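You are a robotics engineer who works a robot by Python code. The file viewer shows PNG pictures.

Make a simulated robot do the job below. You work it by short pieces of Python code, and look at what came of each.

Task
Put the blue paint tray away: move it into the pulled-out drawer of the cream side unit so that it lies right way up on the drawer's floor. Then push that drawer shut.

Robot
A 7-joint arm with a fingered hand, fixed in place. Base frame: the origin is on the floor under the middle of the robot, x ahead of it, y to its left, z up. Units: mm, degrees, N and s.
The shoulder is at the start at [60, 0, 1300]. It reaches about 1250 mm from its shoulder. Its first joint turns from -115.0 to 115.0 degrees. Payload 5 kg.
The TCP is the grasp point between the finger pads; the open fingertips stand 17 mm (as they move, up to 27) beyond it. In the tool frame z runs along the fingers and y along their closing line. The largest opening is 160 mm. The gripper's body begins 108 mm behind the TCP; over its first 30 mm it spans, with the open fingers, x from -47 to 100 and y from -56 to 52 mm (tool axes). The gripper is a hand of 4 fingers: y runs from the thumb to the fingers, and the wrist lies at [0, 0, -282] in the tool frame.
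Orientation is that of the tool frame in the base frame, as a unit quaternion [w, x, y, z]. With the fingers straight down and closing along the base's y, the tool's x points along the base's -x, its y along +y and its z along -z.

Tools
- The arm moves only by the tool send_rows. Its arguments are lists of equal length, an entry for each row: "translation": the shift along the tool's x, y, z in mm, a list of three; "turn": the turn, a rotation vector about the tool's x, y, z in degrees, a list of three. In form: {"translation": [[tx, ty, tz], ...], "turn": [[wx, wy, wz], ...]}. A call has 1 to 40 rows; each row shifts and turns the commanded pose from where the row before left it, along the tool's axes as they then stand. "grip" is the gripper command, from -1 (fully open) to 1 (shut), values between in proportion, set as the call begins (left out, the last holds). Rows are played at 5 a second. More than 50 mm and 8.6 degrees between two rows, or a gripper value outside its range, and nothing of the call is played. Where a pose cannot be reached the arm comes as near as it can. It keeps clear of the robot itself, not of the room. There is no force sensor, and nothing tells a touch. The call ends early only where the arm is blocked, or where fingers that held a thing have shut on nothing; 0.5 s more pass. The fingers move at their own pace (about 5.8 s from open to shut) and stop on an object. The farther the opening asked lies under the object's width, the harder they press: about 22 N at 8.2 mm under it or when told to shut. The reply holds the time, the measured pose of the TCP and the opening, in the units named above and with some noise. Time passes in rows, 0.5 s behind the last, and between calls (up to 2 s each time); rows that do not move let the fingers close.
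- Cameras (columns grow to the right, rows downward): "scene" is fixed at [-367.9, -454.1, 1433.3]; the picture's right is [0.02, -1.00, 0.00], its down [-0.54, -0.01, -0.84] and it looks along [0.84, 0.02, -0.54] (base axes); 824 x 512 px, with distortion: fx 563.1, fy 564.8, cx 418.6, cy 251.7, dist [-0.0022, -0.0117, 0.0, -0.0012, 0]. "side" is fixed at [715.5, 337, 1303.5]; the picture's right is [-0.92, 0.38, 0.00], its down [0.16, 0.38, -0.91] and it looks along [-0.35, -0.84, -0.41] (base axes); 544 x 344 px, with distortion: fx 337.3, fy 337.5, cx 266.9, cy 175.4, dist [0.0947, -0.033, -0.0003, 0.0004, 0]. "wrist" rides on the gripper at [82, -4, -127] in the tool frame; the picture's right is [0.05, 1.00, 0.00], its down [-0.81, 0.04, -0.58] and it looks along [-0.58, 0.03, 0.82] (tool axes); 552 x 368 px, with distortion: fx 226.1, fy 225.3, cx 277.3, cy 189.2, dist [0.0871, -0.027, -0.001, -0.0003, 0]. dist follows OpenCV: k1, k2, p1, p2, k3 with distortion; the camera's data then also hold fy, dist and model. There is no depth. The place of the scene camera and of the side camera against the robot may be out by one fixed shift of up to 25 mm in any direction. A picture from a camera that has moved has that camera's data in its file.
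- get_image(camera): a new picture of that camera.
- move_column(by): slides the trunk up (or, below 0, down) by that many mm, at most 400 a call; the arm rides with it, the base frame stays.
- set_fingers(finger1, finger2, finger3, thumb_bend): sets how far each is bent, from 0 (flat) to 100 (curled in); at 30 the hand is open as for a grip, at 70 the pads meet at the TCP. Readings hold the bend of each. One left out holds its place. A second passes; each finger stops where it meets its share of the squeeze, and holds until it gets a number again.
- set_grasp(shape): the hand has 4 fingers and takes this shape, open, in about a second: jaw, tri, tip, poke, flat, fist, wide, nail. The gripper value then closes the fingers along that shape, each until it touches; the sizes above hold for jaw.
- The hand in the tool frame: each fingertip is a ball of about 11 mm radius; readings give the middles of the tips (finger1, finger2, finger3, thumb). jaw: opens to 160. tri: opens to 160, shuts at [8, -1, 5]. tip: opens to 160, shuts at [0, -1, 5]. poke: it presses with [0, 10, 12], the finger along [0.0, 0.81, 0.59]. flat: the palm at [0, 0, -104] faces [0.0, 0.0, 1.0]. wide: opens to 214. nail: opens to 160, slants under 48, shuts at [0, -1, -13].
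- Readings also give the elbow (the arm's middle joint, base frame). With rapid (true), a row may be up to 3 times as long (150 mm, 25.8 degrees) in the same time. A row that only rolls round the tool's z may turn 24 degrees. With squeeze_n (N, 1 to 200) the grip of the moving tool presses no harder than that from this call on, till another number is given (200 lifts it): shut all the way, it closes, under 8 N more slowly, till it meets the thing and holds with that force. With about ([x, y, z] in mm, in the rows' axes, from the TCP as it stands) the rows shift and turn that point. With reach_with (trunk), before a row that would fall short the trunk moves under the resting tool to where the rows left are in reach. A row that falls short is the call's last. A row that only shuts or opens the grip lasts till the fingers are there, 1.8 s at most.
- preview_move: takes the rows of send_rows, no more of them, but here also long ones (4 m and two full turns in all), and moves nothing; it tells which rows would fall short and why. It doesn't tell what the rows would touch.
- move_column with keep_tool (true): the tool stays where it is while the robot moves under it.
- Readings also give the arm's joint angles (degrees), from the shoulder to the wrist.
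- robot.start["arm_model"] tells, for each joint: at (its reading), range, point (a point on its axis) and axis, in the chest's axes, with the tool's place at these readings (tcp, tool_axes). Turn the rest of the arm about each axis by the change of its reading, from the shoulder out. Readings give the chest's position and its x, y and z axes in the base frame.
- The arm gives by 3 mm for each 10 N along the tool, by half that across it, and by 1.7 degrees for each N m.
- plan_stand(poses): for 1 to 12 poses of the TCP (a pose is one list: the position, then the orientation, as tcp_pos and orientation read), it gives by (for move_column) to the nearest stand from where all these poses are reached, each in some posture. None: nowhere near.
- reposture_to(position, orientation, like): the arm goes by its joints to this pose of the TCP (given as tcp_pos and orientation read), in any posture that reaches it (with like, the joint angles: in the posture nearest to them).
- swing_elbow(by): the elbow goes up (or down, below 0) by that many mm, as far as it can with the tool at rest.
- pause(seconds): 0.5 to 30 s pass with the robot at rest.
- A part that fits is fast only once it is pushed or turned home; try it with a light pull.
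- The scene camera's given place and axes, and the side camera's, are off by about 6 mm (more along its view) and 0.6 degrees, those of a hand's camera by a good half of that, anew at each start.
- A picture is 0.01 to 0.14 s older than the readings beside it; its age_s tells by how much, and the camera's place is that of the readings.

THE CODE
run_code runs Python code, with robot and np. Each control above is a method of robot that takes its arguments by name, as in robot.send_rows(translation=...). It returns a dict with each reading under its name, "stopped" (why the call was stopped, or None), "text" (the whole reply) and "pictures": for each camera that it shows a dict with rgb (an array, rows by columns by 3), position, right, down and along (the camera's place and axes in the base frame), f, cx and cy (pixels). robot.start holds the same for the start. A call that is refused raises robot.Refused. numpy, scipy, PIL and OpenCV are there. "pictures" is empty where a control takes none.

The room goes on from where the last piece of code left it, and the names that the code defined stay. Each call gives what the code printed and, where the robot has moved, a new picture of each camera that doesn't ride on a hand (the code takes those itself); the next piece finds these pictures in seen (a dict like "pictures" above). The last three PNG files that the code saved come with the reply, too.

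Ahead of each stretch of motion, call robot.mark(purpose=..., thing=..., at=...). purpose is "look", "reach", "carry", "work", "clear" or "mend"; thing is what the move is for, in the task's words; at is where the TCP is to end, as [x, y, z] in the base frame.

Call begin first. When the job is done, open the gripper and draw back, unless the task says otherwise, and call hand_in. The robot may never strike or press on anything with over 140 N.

Request:
begin()

```text
The code runs in /workdir/runs/start0.
t: 0.0
tcp_pos: [108.8, -515.8, 1155.0]
orientation: [0.0, 0.0, 1.0, 0.0]
gripper_width: 159.9
shape: jaw
bend: [30.0, 30.0, 30.0, 30.0]
fingertips: [[30.2, 89.7, 6.3], [0.4, 90.1, 6.6], [-30.6, 90.0, 7.3], [0.3, -90.9, 4.5]]
joint angles: [33.3, 31.7, -63.3, 123.0, 38.8, 48.6, 149.4]
elbow: [269.7, -181.9, 1715.6]
trunk travel left (down, up): [-655.0, 335.0]
chest position: [-1.0, -0.7, 1301.5]
chest axes: [[1.0, -0.0002, 0.0], [0.0002, 1.0, 0.0001], [0.0, -0.0001, 1.0]]
at 0 s; pictures: scene, side
```

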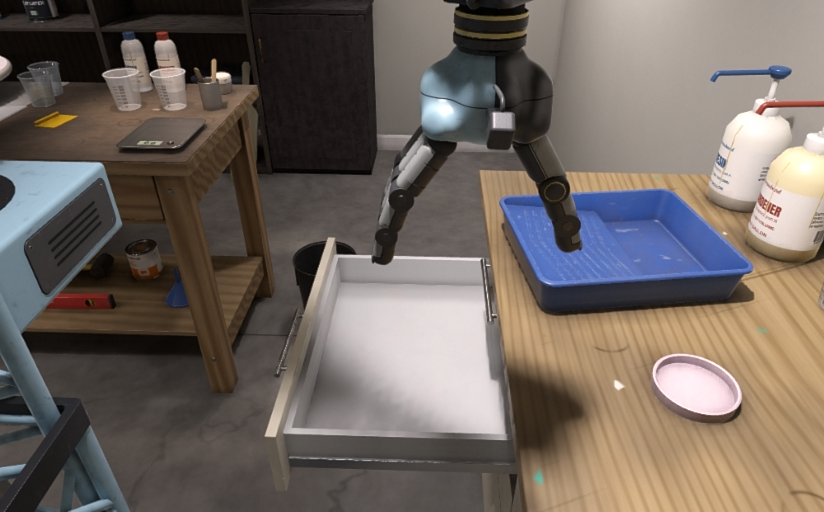

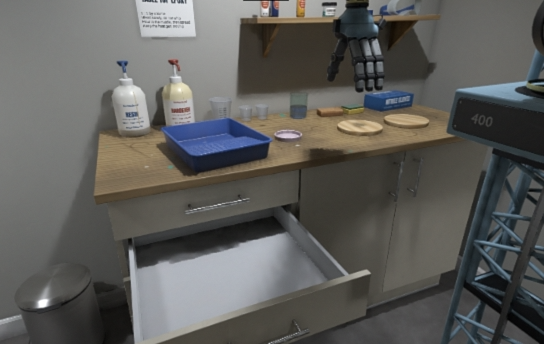

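```python
import numpy as np, cv2, os
from PIL import Image
print(robot.start.keys())
print(robot.start['text'])
print(robot.start['arm_model'])
P0={}
for c in ['scene','side','wrist']:
    r=robot.get_image(camera=c)
    P0[c]=r['pictures'][c]
    print(c,{k:v for k,v in P0[c].items() if k!='rgb'})
    im=Image.fromarray(P0[c]['rgb']); im.resize((im.width*2 if c=='scene' else im.width*3,im.height*2 if c=='scene' else im.height*3),Image.LANCZOS).save(f'{c}0.png')
print(os.getcwd())
```

```text
dict_keys(['stopped', 'text', 't', 'tcp_pos', 'orientation', 'gripper_width', 'shape', 'bend', 'fingertips', 'joint angles', 'elbow', 'trunk travel left (down, up)', 'chest position', 'chest axes', 'pictures', 'arm_model'])
t: 0.0
tcp_pos: [108.8, -515.8, 1155.0]
orientation: [0.0, 0.0, 1.0, 0.0]
gripper_width: 159.9
shape: jaw
bend: [30.0, 30.0, 30.0, 30.0]
fingertips: [[30.2, 89.7, 6.3], [0.4, 90.1, 6.6], [-30.6, 90.0, 7.3], [0.3, -90.9, 4.5]]
joint angles: [33.3, 31.7, -63.3, 123.0, 38.8, 48.6, 149.4]
elbow: [269.7, -181.9, 1715.6]
trunk travel left (down, up): [-655.0, 335.0]
chest position: [-1.0, -0.7, 1301.5]
chest axes: [[1.0, -0.0002, 0.0], [0.0002, 1.0, 0.0001], [0.0, -0.0001, 1.0]]
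{'at': [33.27, 31.69, -63.27, 122.96, 38.79, 48.61, 149.41], 'range': [[-112.0, 112.0], [-18.0, 155.0], [-147.0, 147.0], [2.0, 147.0], [-164.0, 164.0], [-115.0, 115.0], [-172.0, 172.0]], 'point': [[60.0, 0.2, -99.9], [60.0, 0.2, 0.1], [125.7, -43.0, 127.5], [271.9, -185.0, 414.7], [227.5, -313.2, 342.5], [107.9, -515.6, 135.3], [108.0, -515.6, 65.3]], 'axis': [[0.0, -0.0001, -1.0], [0.5486, 0.8361, -0.0001], [0.4392, -0.2881, 0.851], [0.8822, -0.041, -0.4691], [-0.3816, -0.646, -0.6611], [0.8605, -0.5094, 0.0011], [0.0009, -0.0006, -1.0]], 'slides': [False, False, False, False, False, False, False], 'tcp': [108.2, -515.7, -146.4], 'tool_axes': [[-1.0, 0.0006, -0.0009], [0.0006, 1.0, -0.0006], [0.0009, -0.0006, -1.0]]}
scene {'position': array([-367.9, -454.1, 1433.3]), 'right': array([ 0.0224, -0.9997,  0.    ]), 'down': array([-0.5384, -0.0121, -0.8426]), 'along': array([ 0.8424,  0.0189, -0.5385]), 'f': 563.1, 'cx': 418.6, 'cy': 251.7, 'fy': 564.8, 'dist': array([-0.0022, -0.0117,  0.    , -0.0012,  0.    ]), 'model': 'radial', 'age_s': 0.094}
side {'position': array([ 715.5,  337. , 1303.5]), 'right': array([-0.9232,  0.3844,  0.    ]), 'down': array([ 0.1569,  0.3768, -0.9129]), 'along': array([-0.3509, -0.8428, -0.4082]), 'f': 337.3, 'cx': 266.9, 'cy': 175.4, 'fy': 337.5, 'dist': array([ 0.0947, -0.033 , -0.0003,  0.0004,  0.    ]), 'model': 'radial', 'age_s': 0.066}
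wrist {'position': array([  26.5, -521.5, 1281.8]), 'right': array([-5.040e-02,  9.987e-01, -8.000e-04]), 'down': array([0.8151, 0.0416, 0.5778]), 'along': array([ 0.5771,  0.0284, -0.8162]), 'f': 226.1, 'cx': 277.3, 'cy': 189.2, 'fy': 225.3, 'dist': array([ 0.0871, -0.027 , -0.001 , -0.0003,  0.    ]), 'model': 'radial', 'age_s': 0.028}
/workdir/runs/start0
at 0 s; pictures: scene0.png, side0.png, wrist0.png
```

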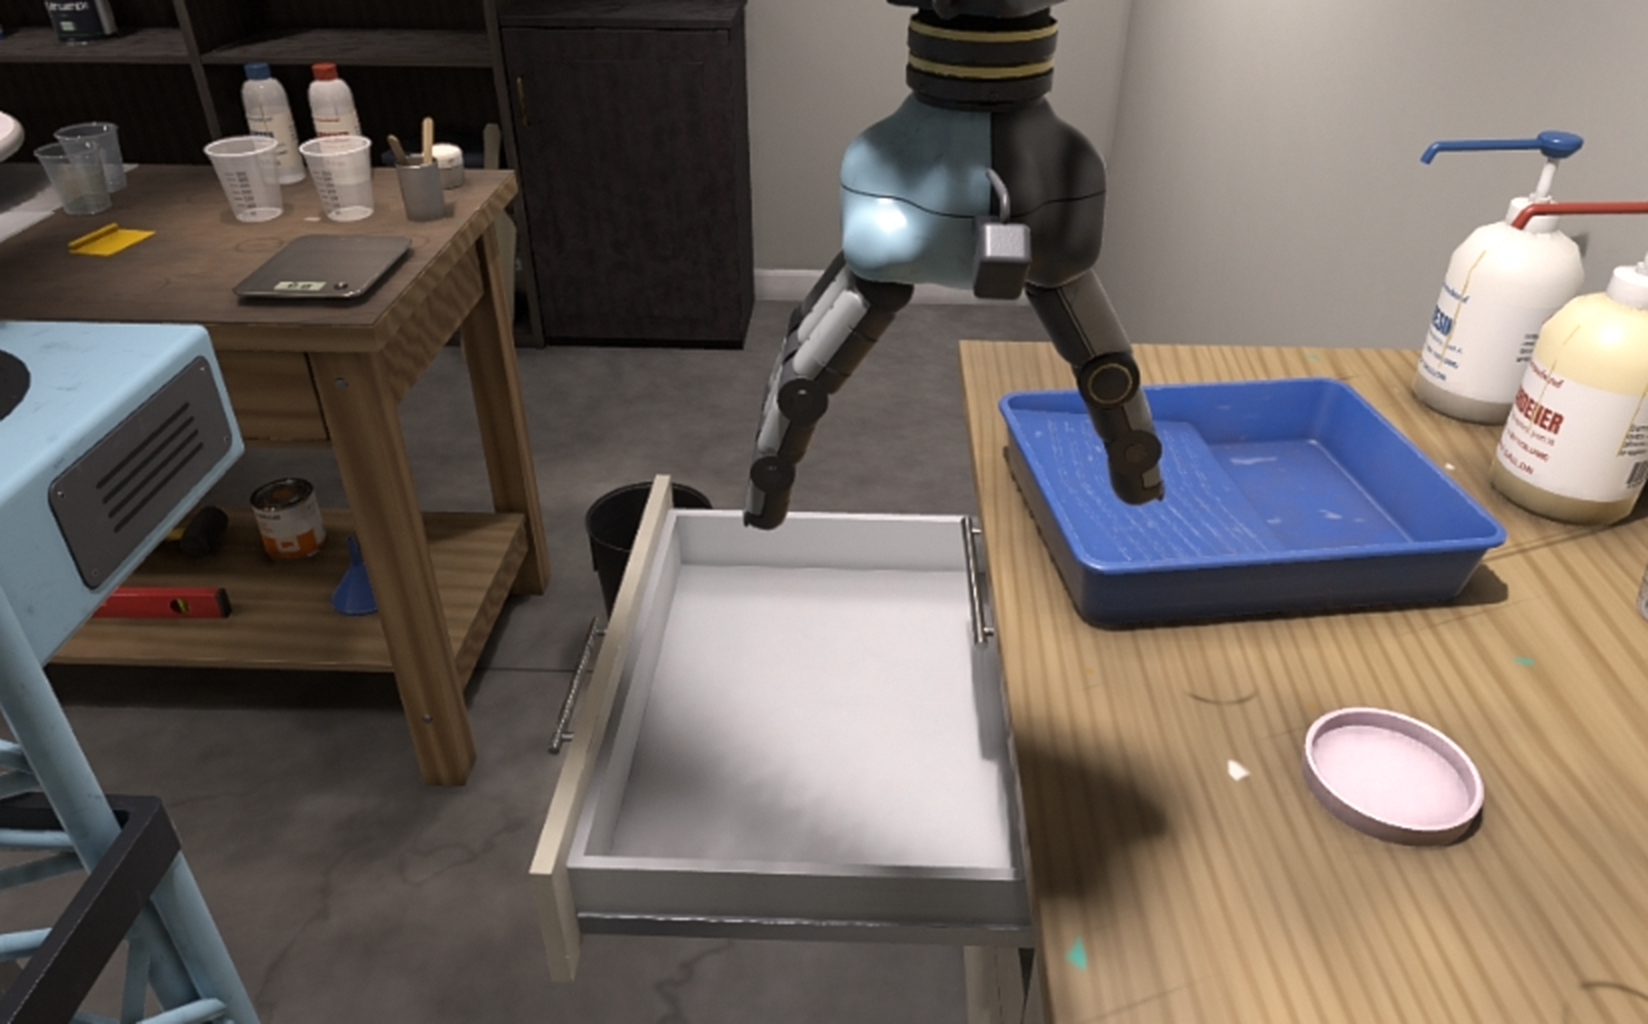

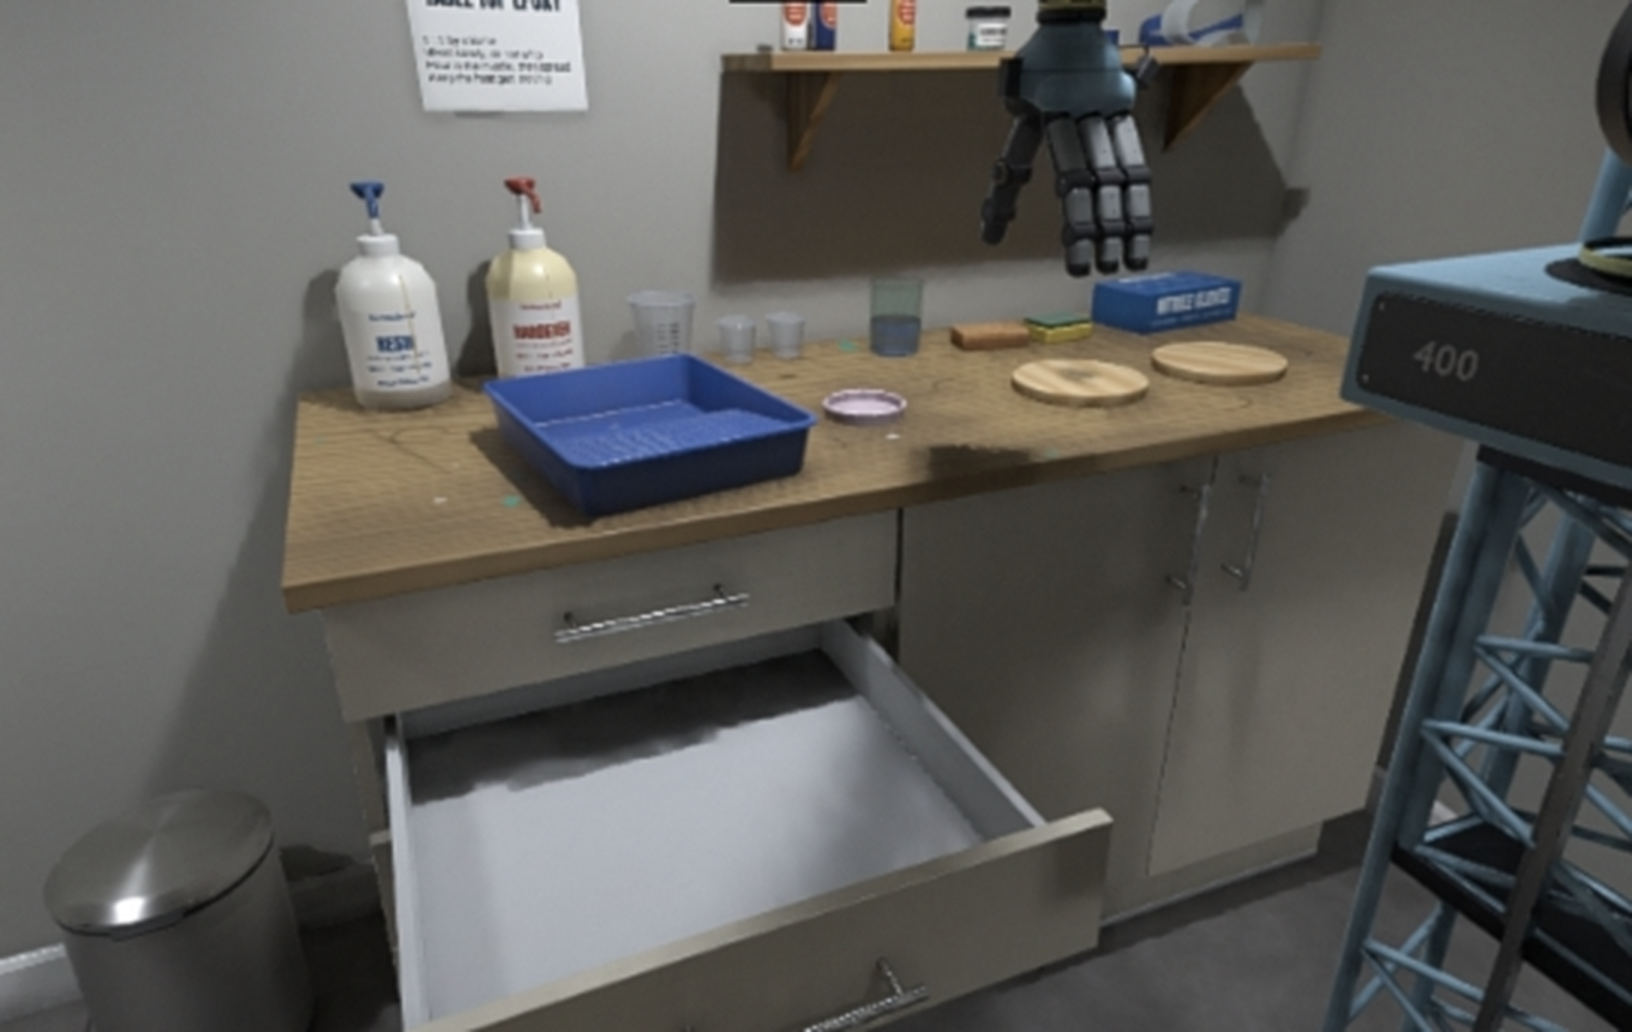

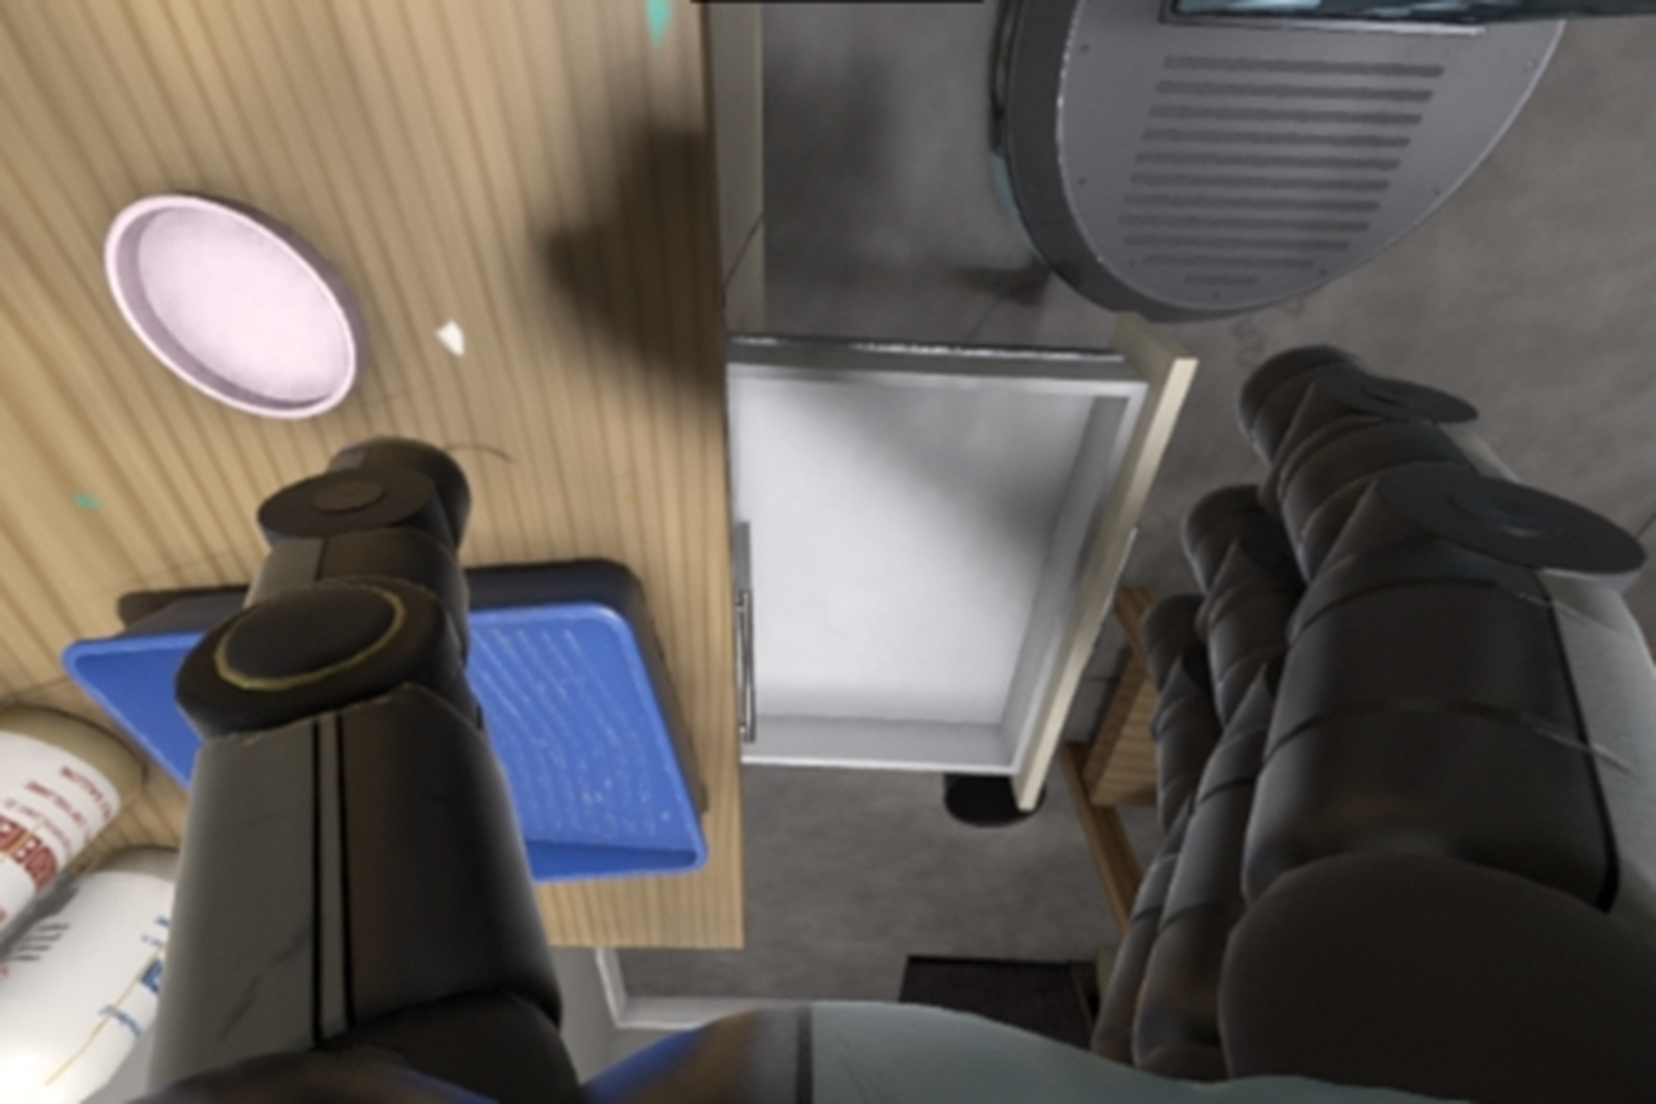

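```python
from scipy.spatial.transform import Rotation as Rot
from scipy.optimize import least_squares
from PIL import ImageDraw
np.set_printoptions(precision=1,suppress=True,linewidth=160)
def grab(c,n=6):
    ps=[robot.get_image(camera=c)['pictures'][c] for i in range(n)]
    p=dict(ps[-1]); p['rgb']=np.mean([q['rgb'].astype(float) for q in ps],0).round().astype(np.uint8)
    for k in ['position','right','down','along']: p[k]=np.mean([q[k] for q in ps],0)
    return p
def Kof(p): return np.array([[p['f'],0,p['cx']],[0,p.get('fy',p['f']),p['cy']],[0,0,1.]])
def Rof(p): return np.array([p['right'],p['down'],p['along']],float)
def proj(p,X):
    X=np.atleast_2d(np.array(X,float)); Xc=(X-p['position'])@Rof(p).T
    uv,_=cv2.projectPoints(Xc,np.zeros(3),np.zeros(3),Kof(p),np.array(p['dist'],float)); return uv.reshape(-1,2)
def ray(p,uv):
    n=cv2.undistortPointsIter(np.array(uv,float).reshape(-1,1,2),Kof(p),np.array(p['dist'],float),None,None,(3,50,1e-9)).reshape(2)
    d=np.array([n[0],n[1],1])@Rof(p); return d/np.linalg.norm(d)
def onz(p,uv,z,ax=2):
    d=ray(p,uv); return p['position']+d*(z-p['position'][ax])/d[ax]
def tri(obs):
    A=np.zeros((3,3));b=np.zeros(3)
    for p,uv in obs:
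        d=ray(p,uv);M=np.eye(3)-np.outer(d,d);A+=M;b+=M@p['position']
    X=np.linalg.solve(A,b)
    return X,[ (proj(p,X)[0]-uv).round(1).tolist() for p,uv in obs]
def crop(p,box,s,name,pts=None,gamma=1.0,step=10,lines=None):
    x0,y0,x1,y1=box
    a=(255*(p['rgb']/255.)**gamma).astype(np.uint8)
    im=Image.fromarray(a).crop(box).resize(((x1-x0)*s,(y1-y0)*s),Image.BICUBIC)
    d=ImageDraw.Draw(im)
    f=lambda u,v:((u-x0+.5)*s,(v-y0+.5)*s)
    for u in range((x0//step+1)*step,x1,step):
        X=f(u,0)[0]; d.line([X,0,X,8],fill='yellow'); d.text((X-8,9),str(u),fill='yellow')
        for v in range((y0//step+1)*step,y1,step):
            Y=f(0,v)[1]; d.point([X,Y],fill='yellow');d.point([X+1,Y],fill='red')
    for v in range((y0//step+1)*step,y1,step):
        Y=f(0,v)[1]; d.line([0,Y,8,Y],fill='yellow'); d.text((10,Y-5),str(v),fill='yellow')
    if pts is not None:
        for u,v in pts:
            X,Y=f(u,v); d.ellipse([X-3,Y-3,X+3,Y+3],outline='red')
    if lines is not None:
        for L in lines:
            L=np.array(L,float); LL=np.concatenate([np.linspace(L[i],L[i+1],12) for i in range(len(L)-1)])
            d.line([f(*q) for q in proj(p,LL)],fill='lime',width=1)
    im.save(name)
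P0={c:grab(c,8) for c in ['scene','side','wrist']}
print(P0['wrist']['position'],Rof(P0['wrist']).round(4).tolist())
crop(P0['scene'],(470,160,790,330),5,'a.png',gamma=.8)
crop(P0['side'],(85,100,315,215),7,'b.png',gamma=.7)
crop(P0['wrist'],(10,160,270,330),6,'c.png',gamma=.8)
```

```text
[  26.5 -521.5 1281.8] [[-0.0504, 0.9987, -0.0008], [0.8151, 0.0416, 0.5778], [0.5771, 0.0284, -0.8162]]
at 0 s; pictures: a.png, b.png, c.png
```

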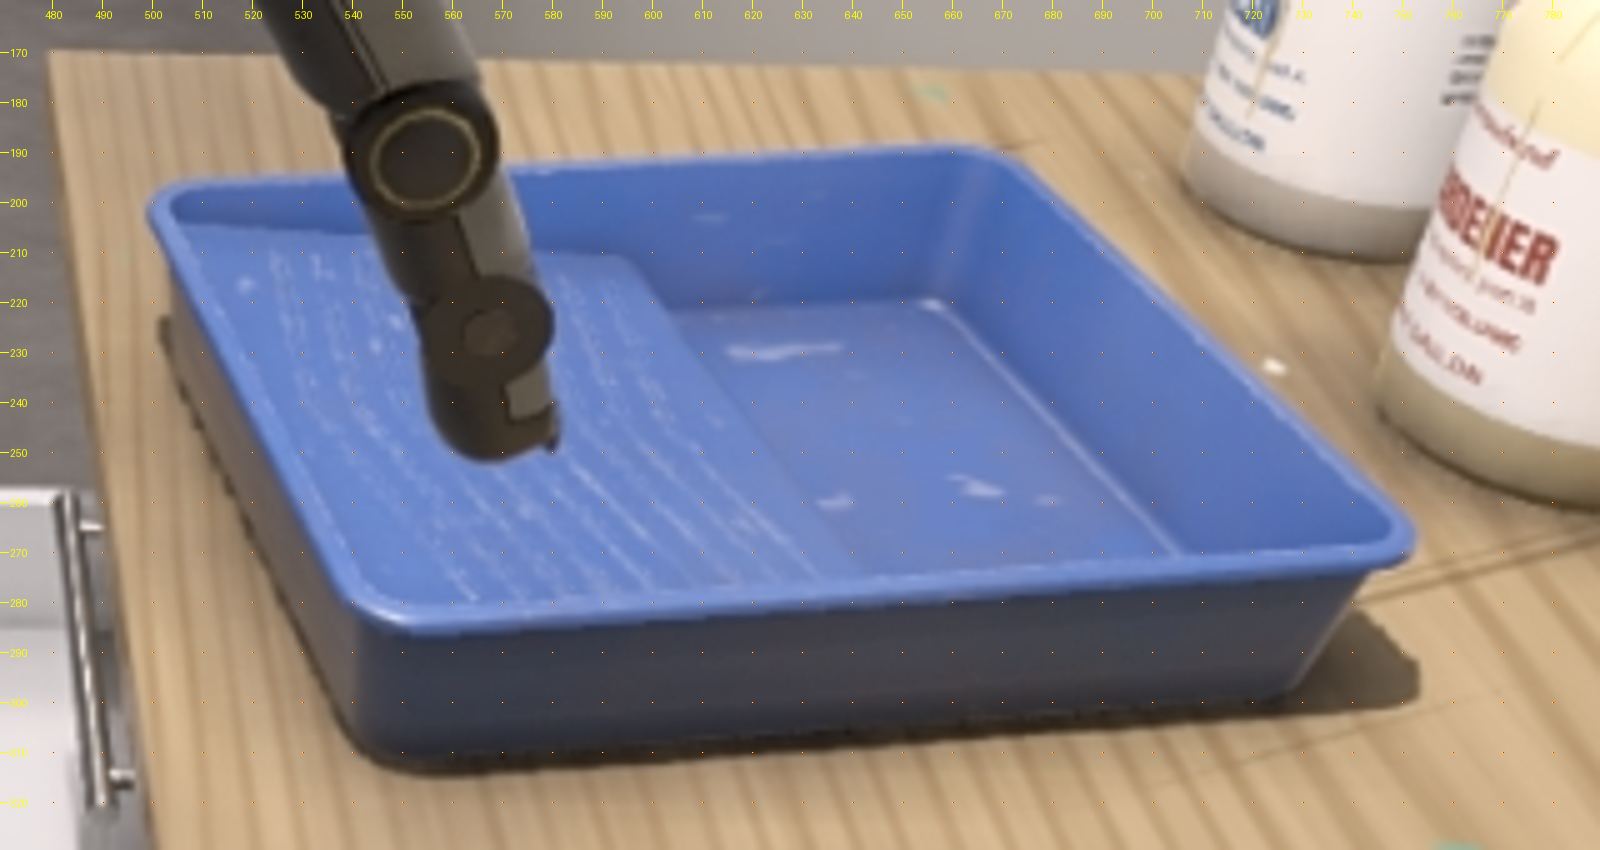

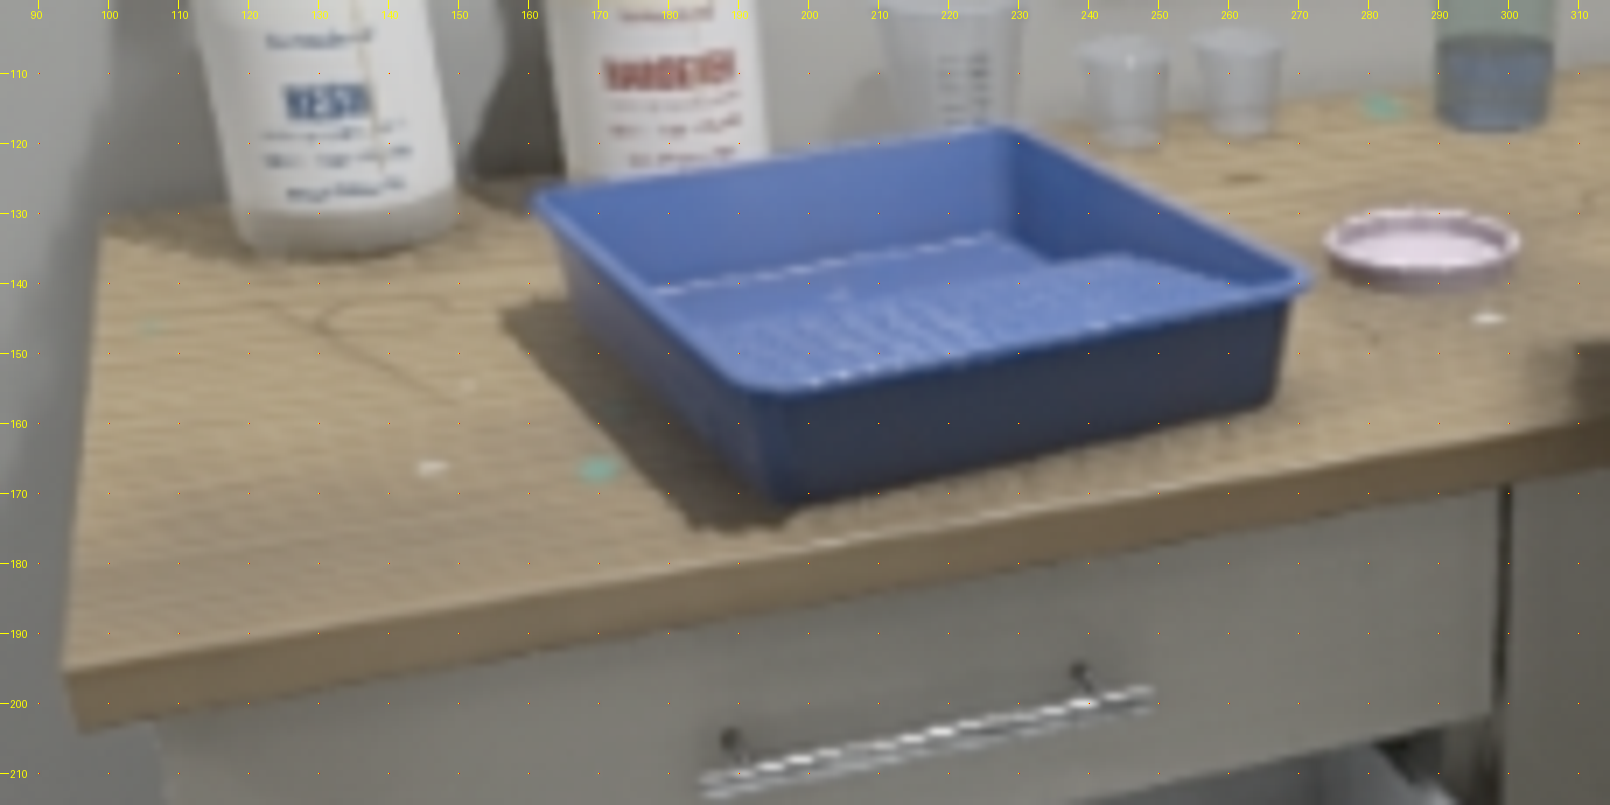

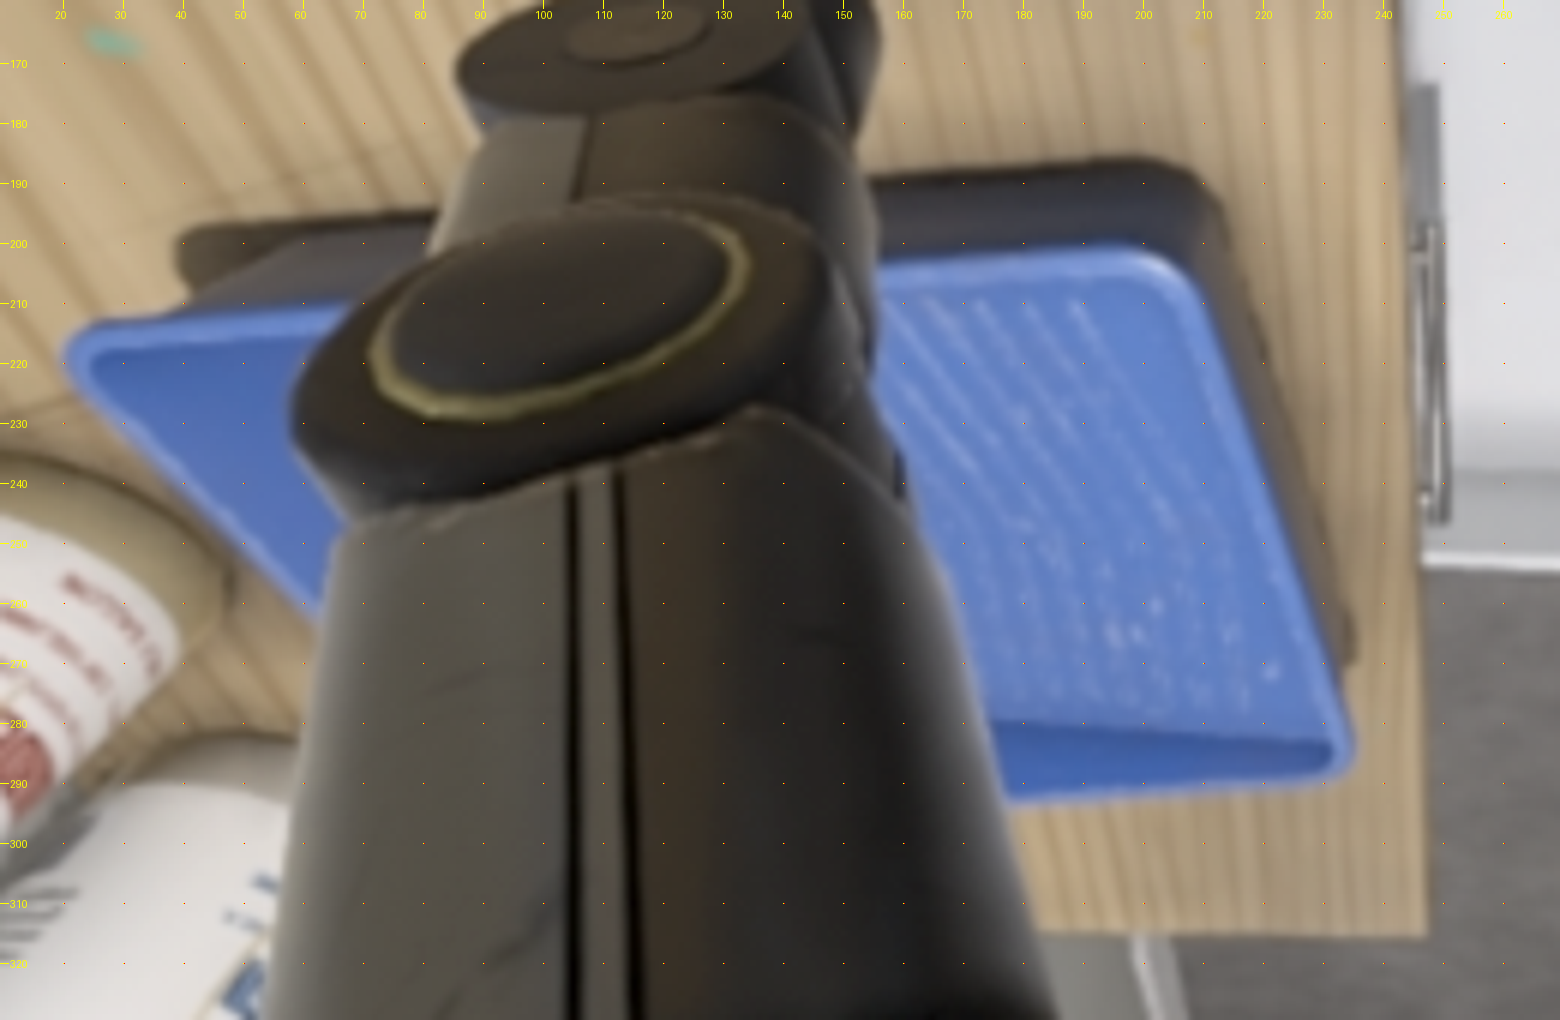

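```python
crop(P0['scene'],(250,225,650,512),4,'a.png',gamma=.8)
crop(P0['side'],(100,140,390,344),5,'b.png',gamma=.7)
crop(P0['wrist'],(130,0,420,290),4,'c.png',gamma=.8)
```

```text
at 0 s; pictures: a.png, b.png, c.png
```

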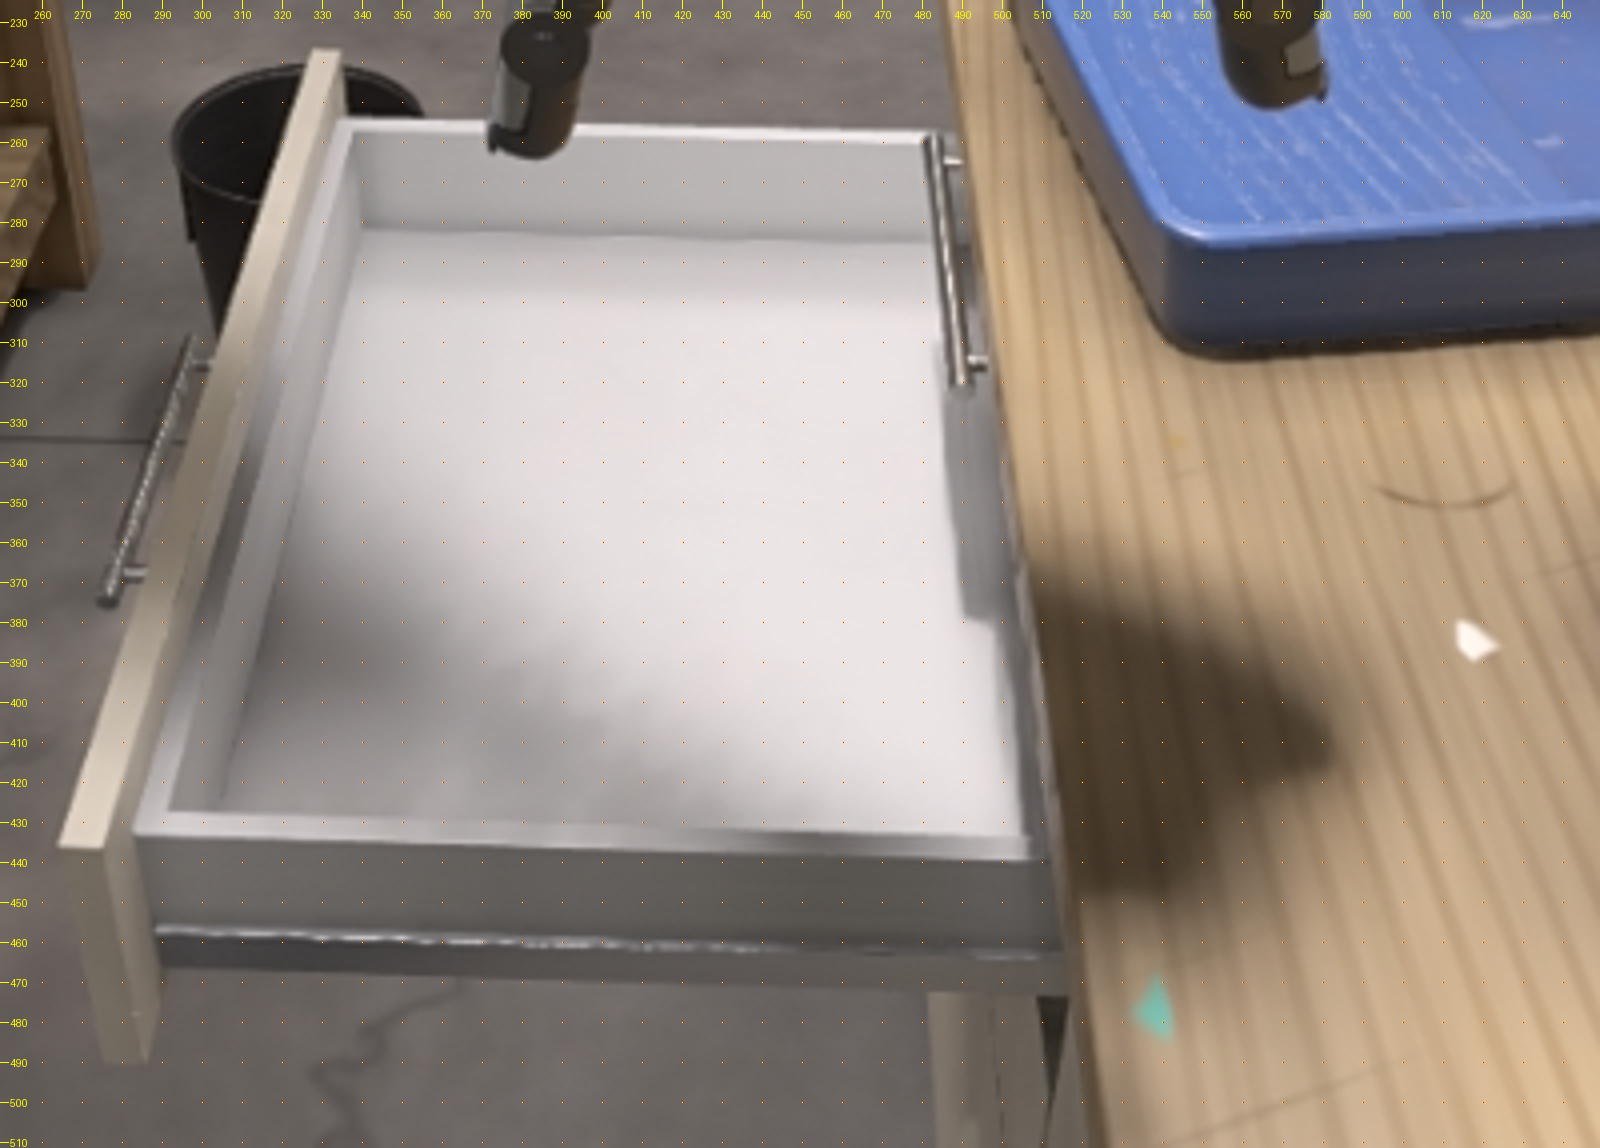

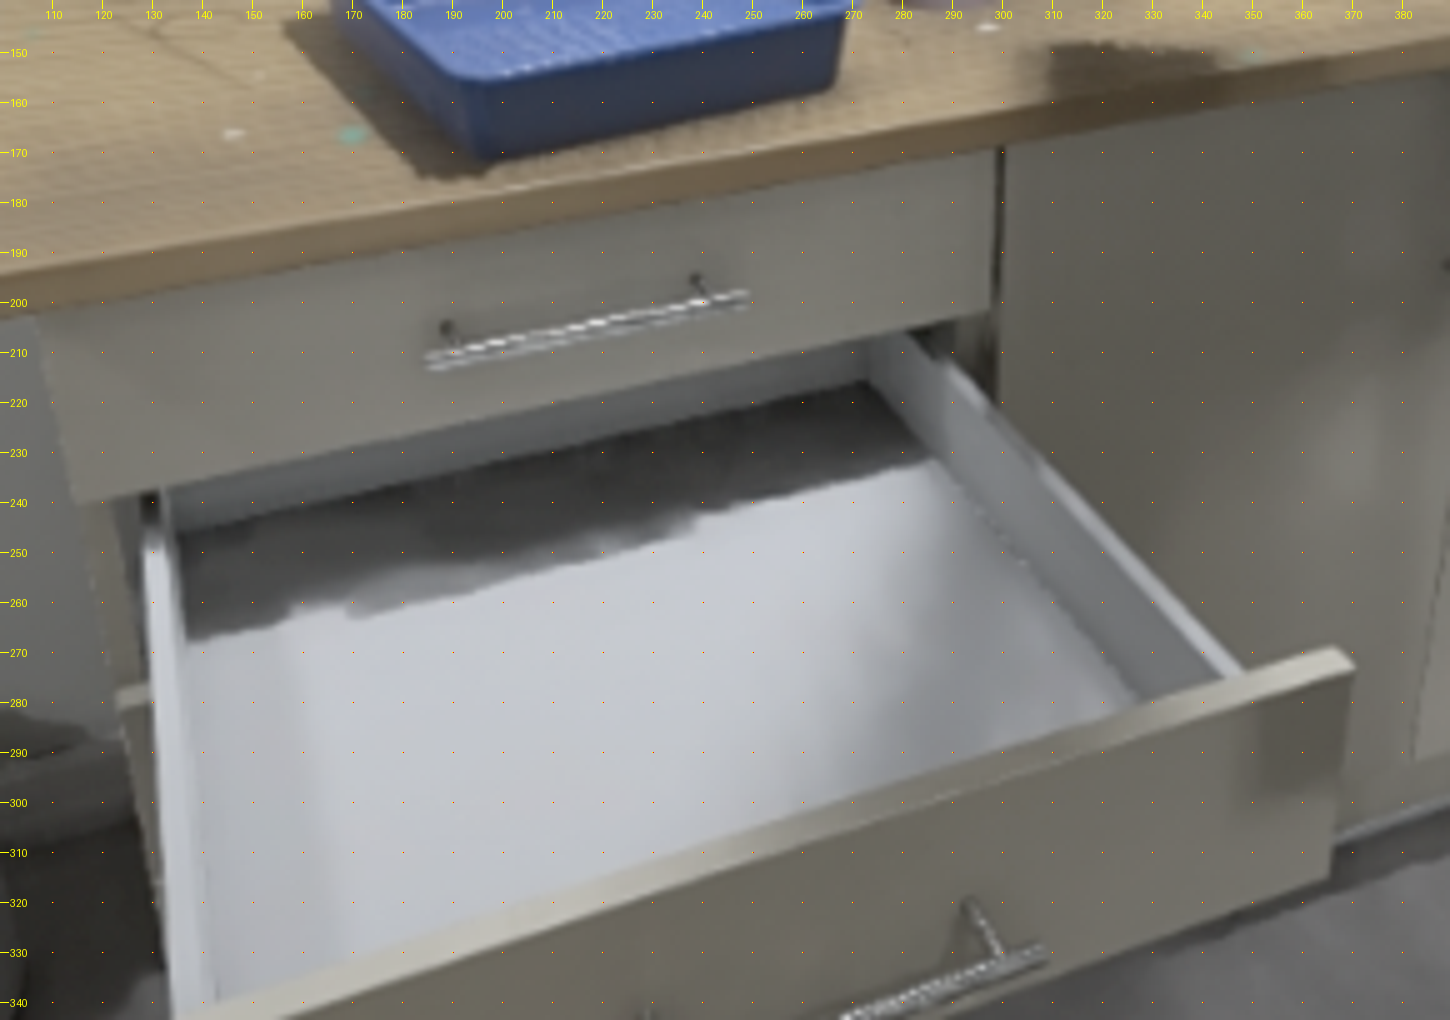

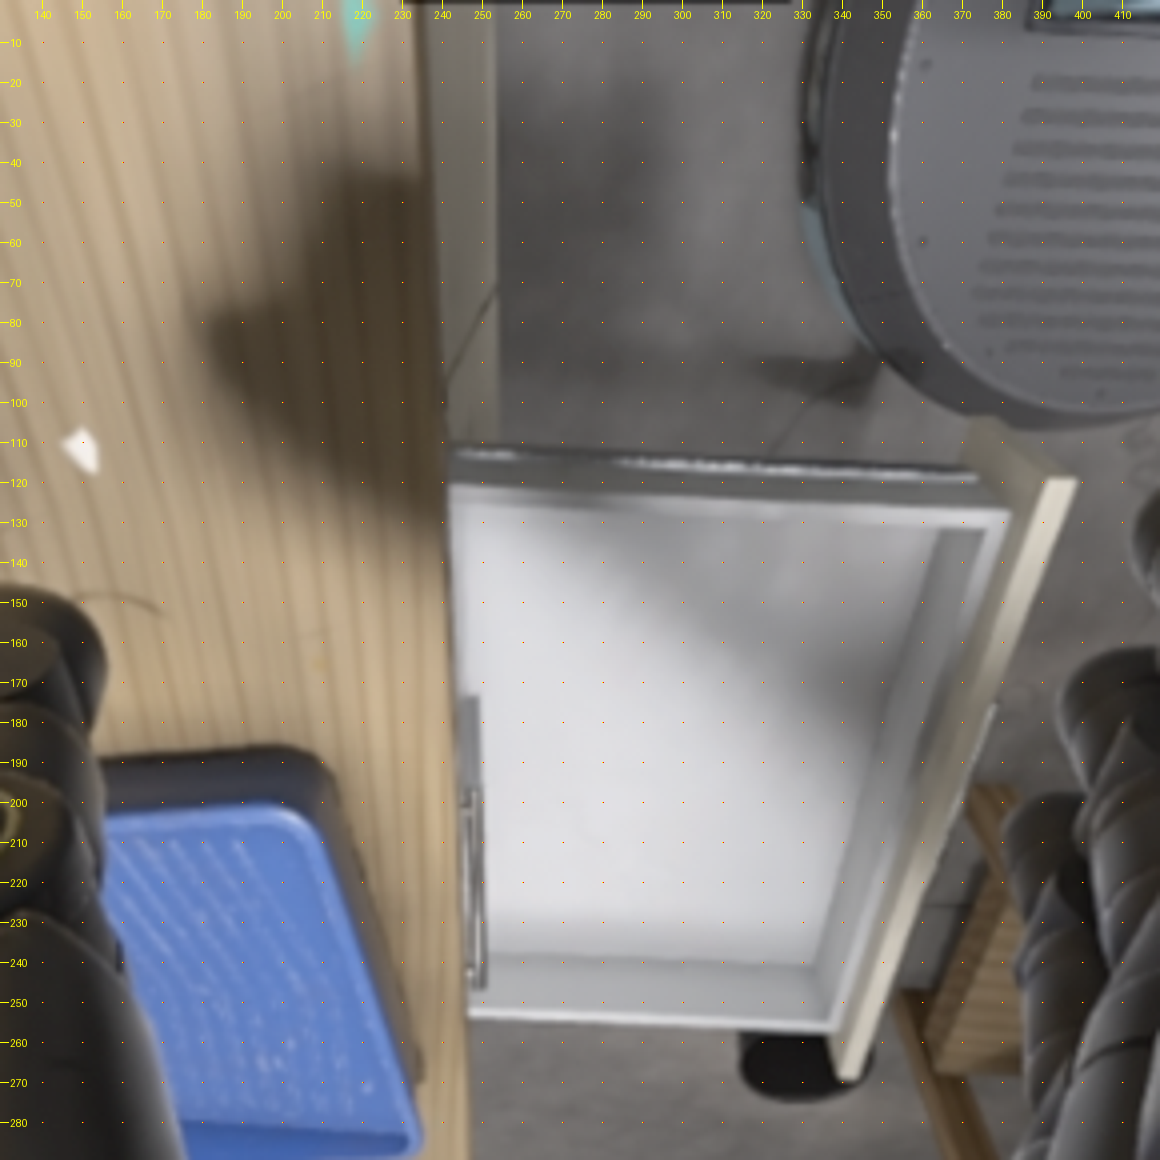

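```python
def Rq(q): return Rot.from_quat([q[1],q[2],q[3],q[0]]).as_matrix()
def qR(R):
    q=Rot.from_matrix(R).as_quat(); return [q[3],q[0],q[1],q[2]]
s=robot.start
tips=np.array(s['tcp_pos'])+np.array(s['fingertips'])@Rq(s['orientation']).T
print(tips)
for c in P0: print(c,proj(P0[c],tips))
crop(P0['scene'],(350,90,610,280),6,'a.png',gamma=.6,pts=proj(P0['scene'],np.vstack([tips,P0['wrist']['position']])))
crop(P0['side'],(310,0,400,100),11,'b.png',gamma=.6,pts=proj(P0['side'],np.vstack([tips,P0['wrist']['position']])))
crop(P0['wrist'],(70,90,500,260),4,'c.png',gamma=.6,pts=proj(P0['wrist'],tips))
```

```text
[[  78.6 -426.1 1148.7]
 [ 108.4 -425.7 1148.4]
 [ 139.4 -425.8 1147.7]
 [ 108.5 -606.7 1150.5]]
scene [[399.5 250.7]
 [400.6 234.7]
 [402.2 219.8]
 [585.3 234.9]]
side [[375.5  84.6]
 [366.4  85.6]
 [356.6  86.8]
 [329.9  76.2]]
wrist [[430.8 138.8]
 [411.1 179.9]
 [394.4 213.2]
 [141.1 170. ]]
at 0 s; pictures: a.png, b.png, c.png
```

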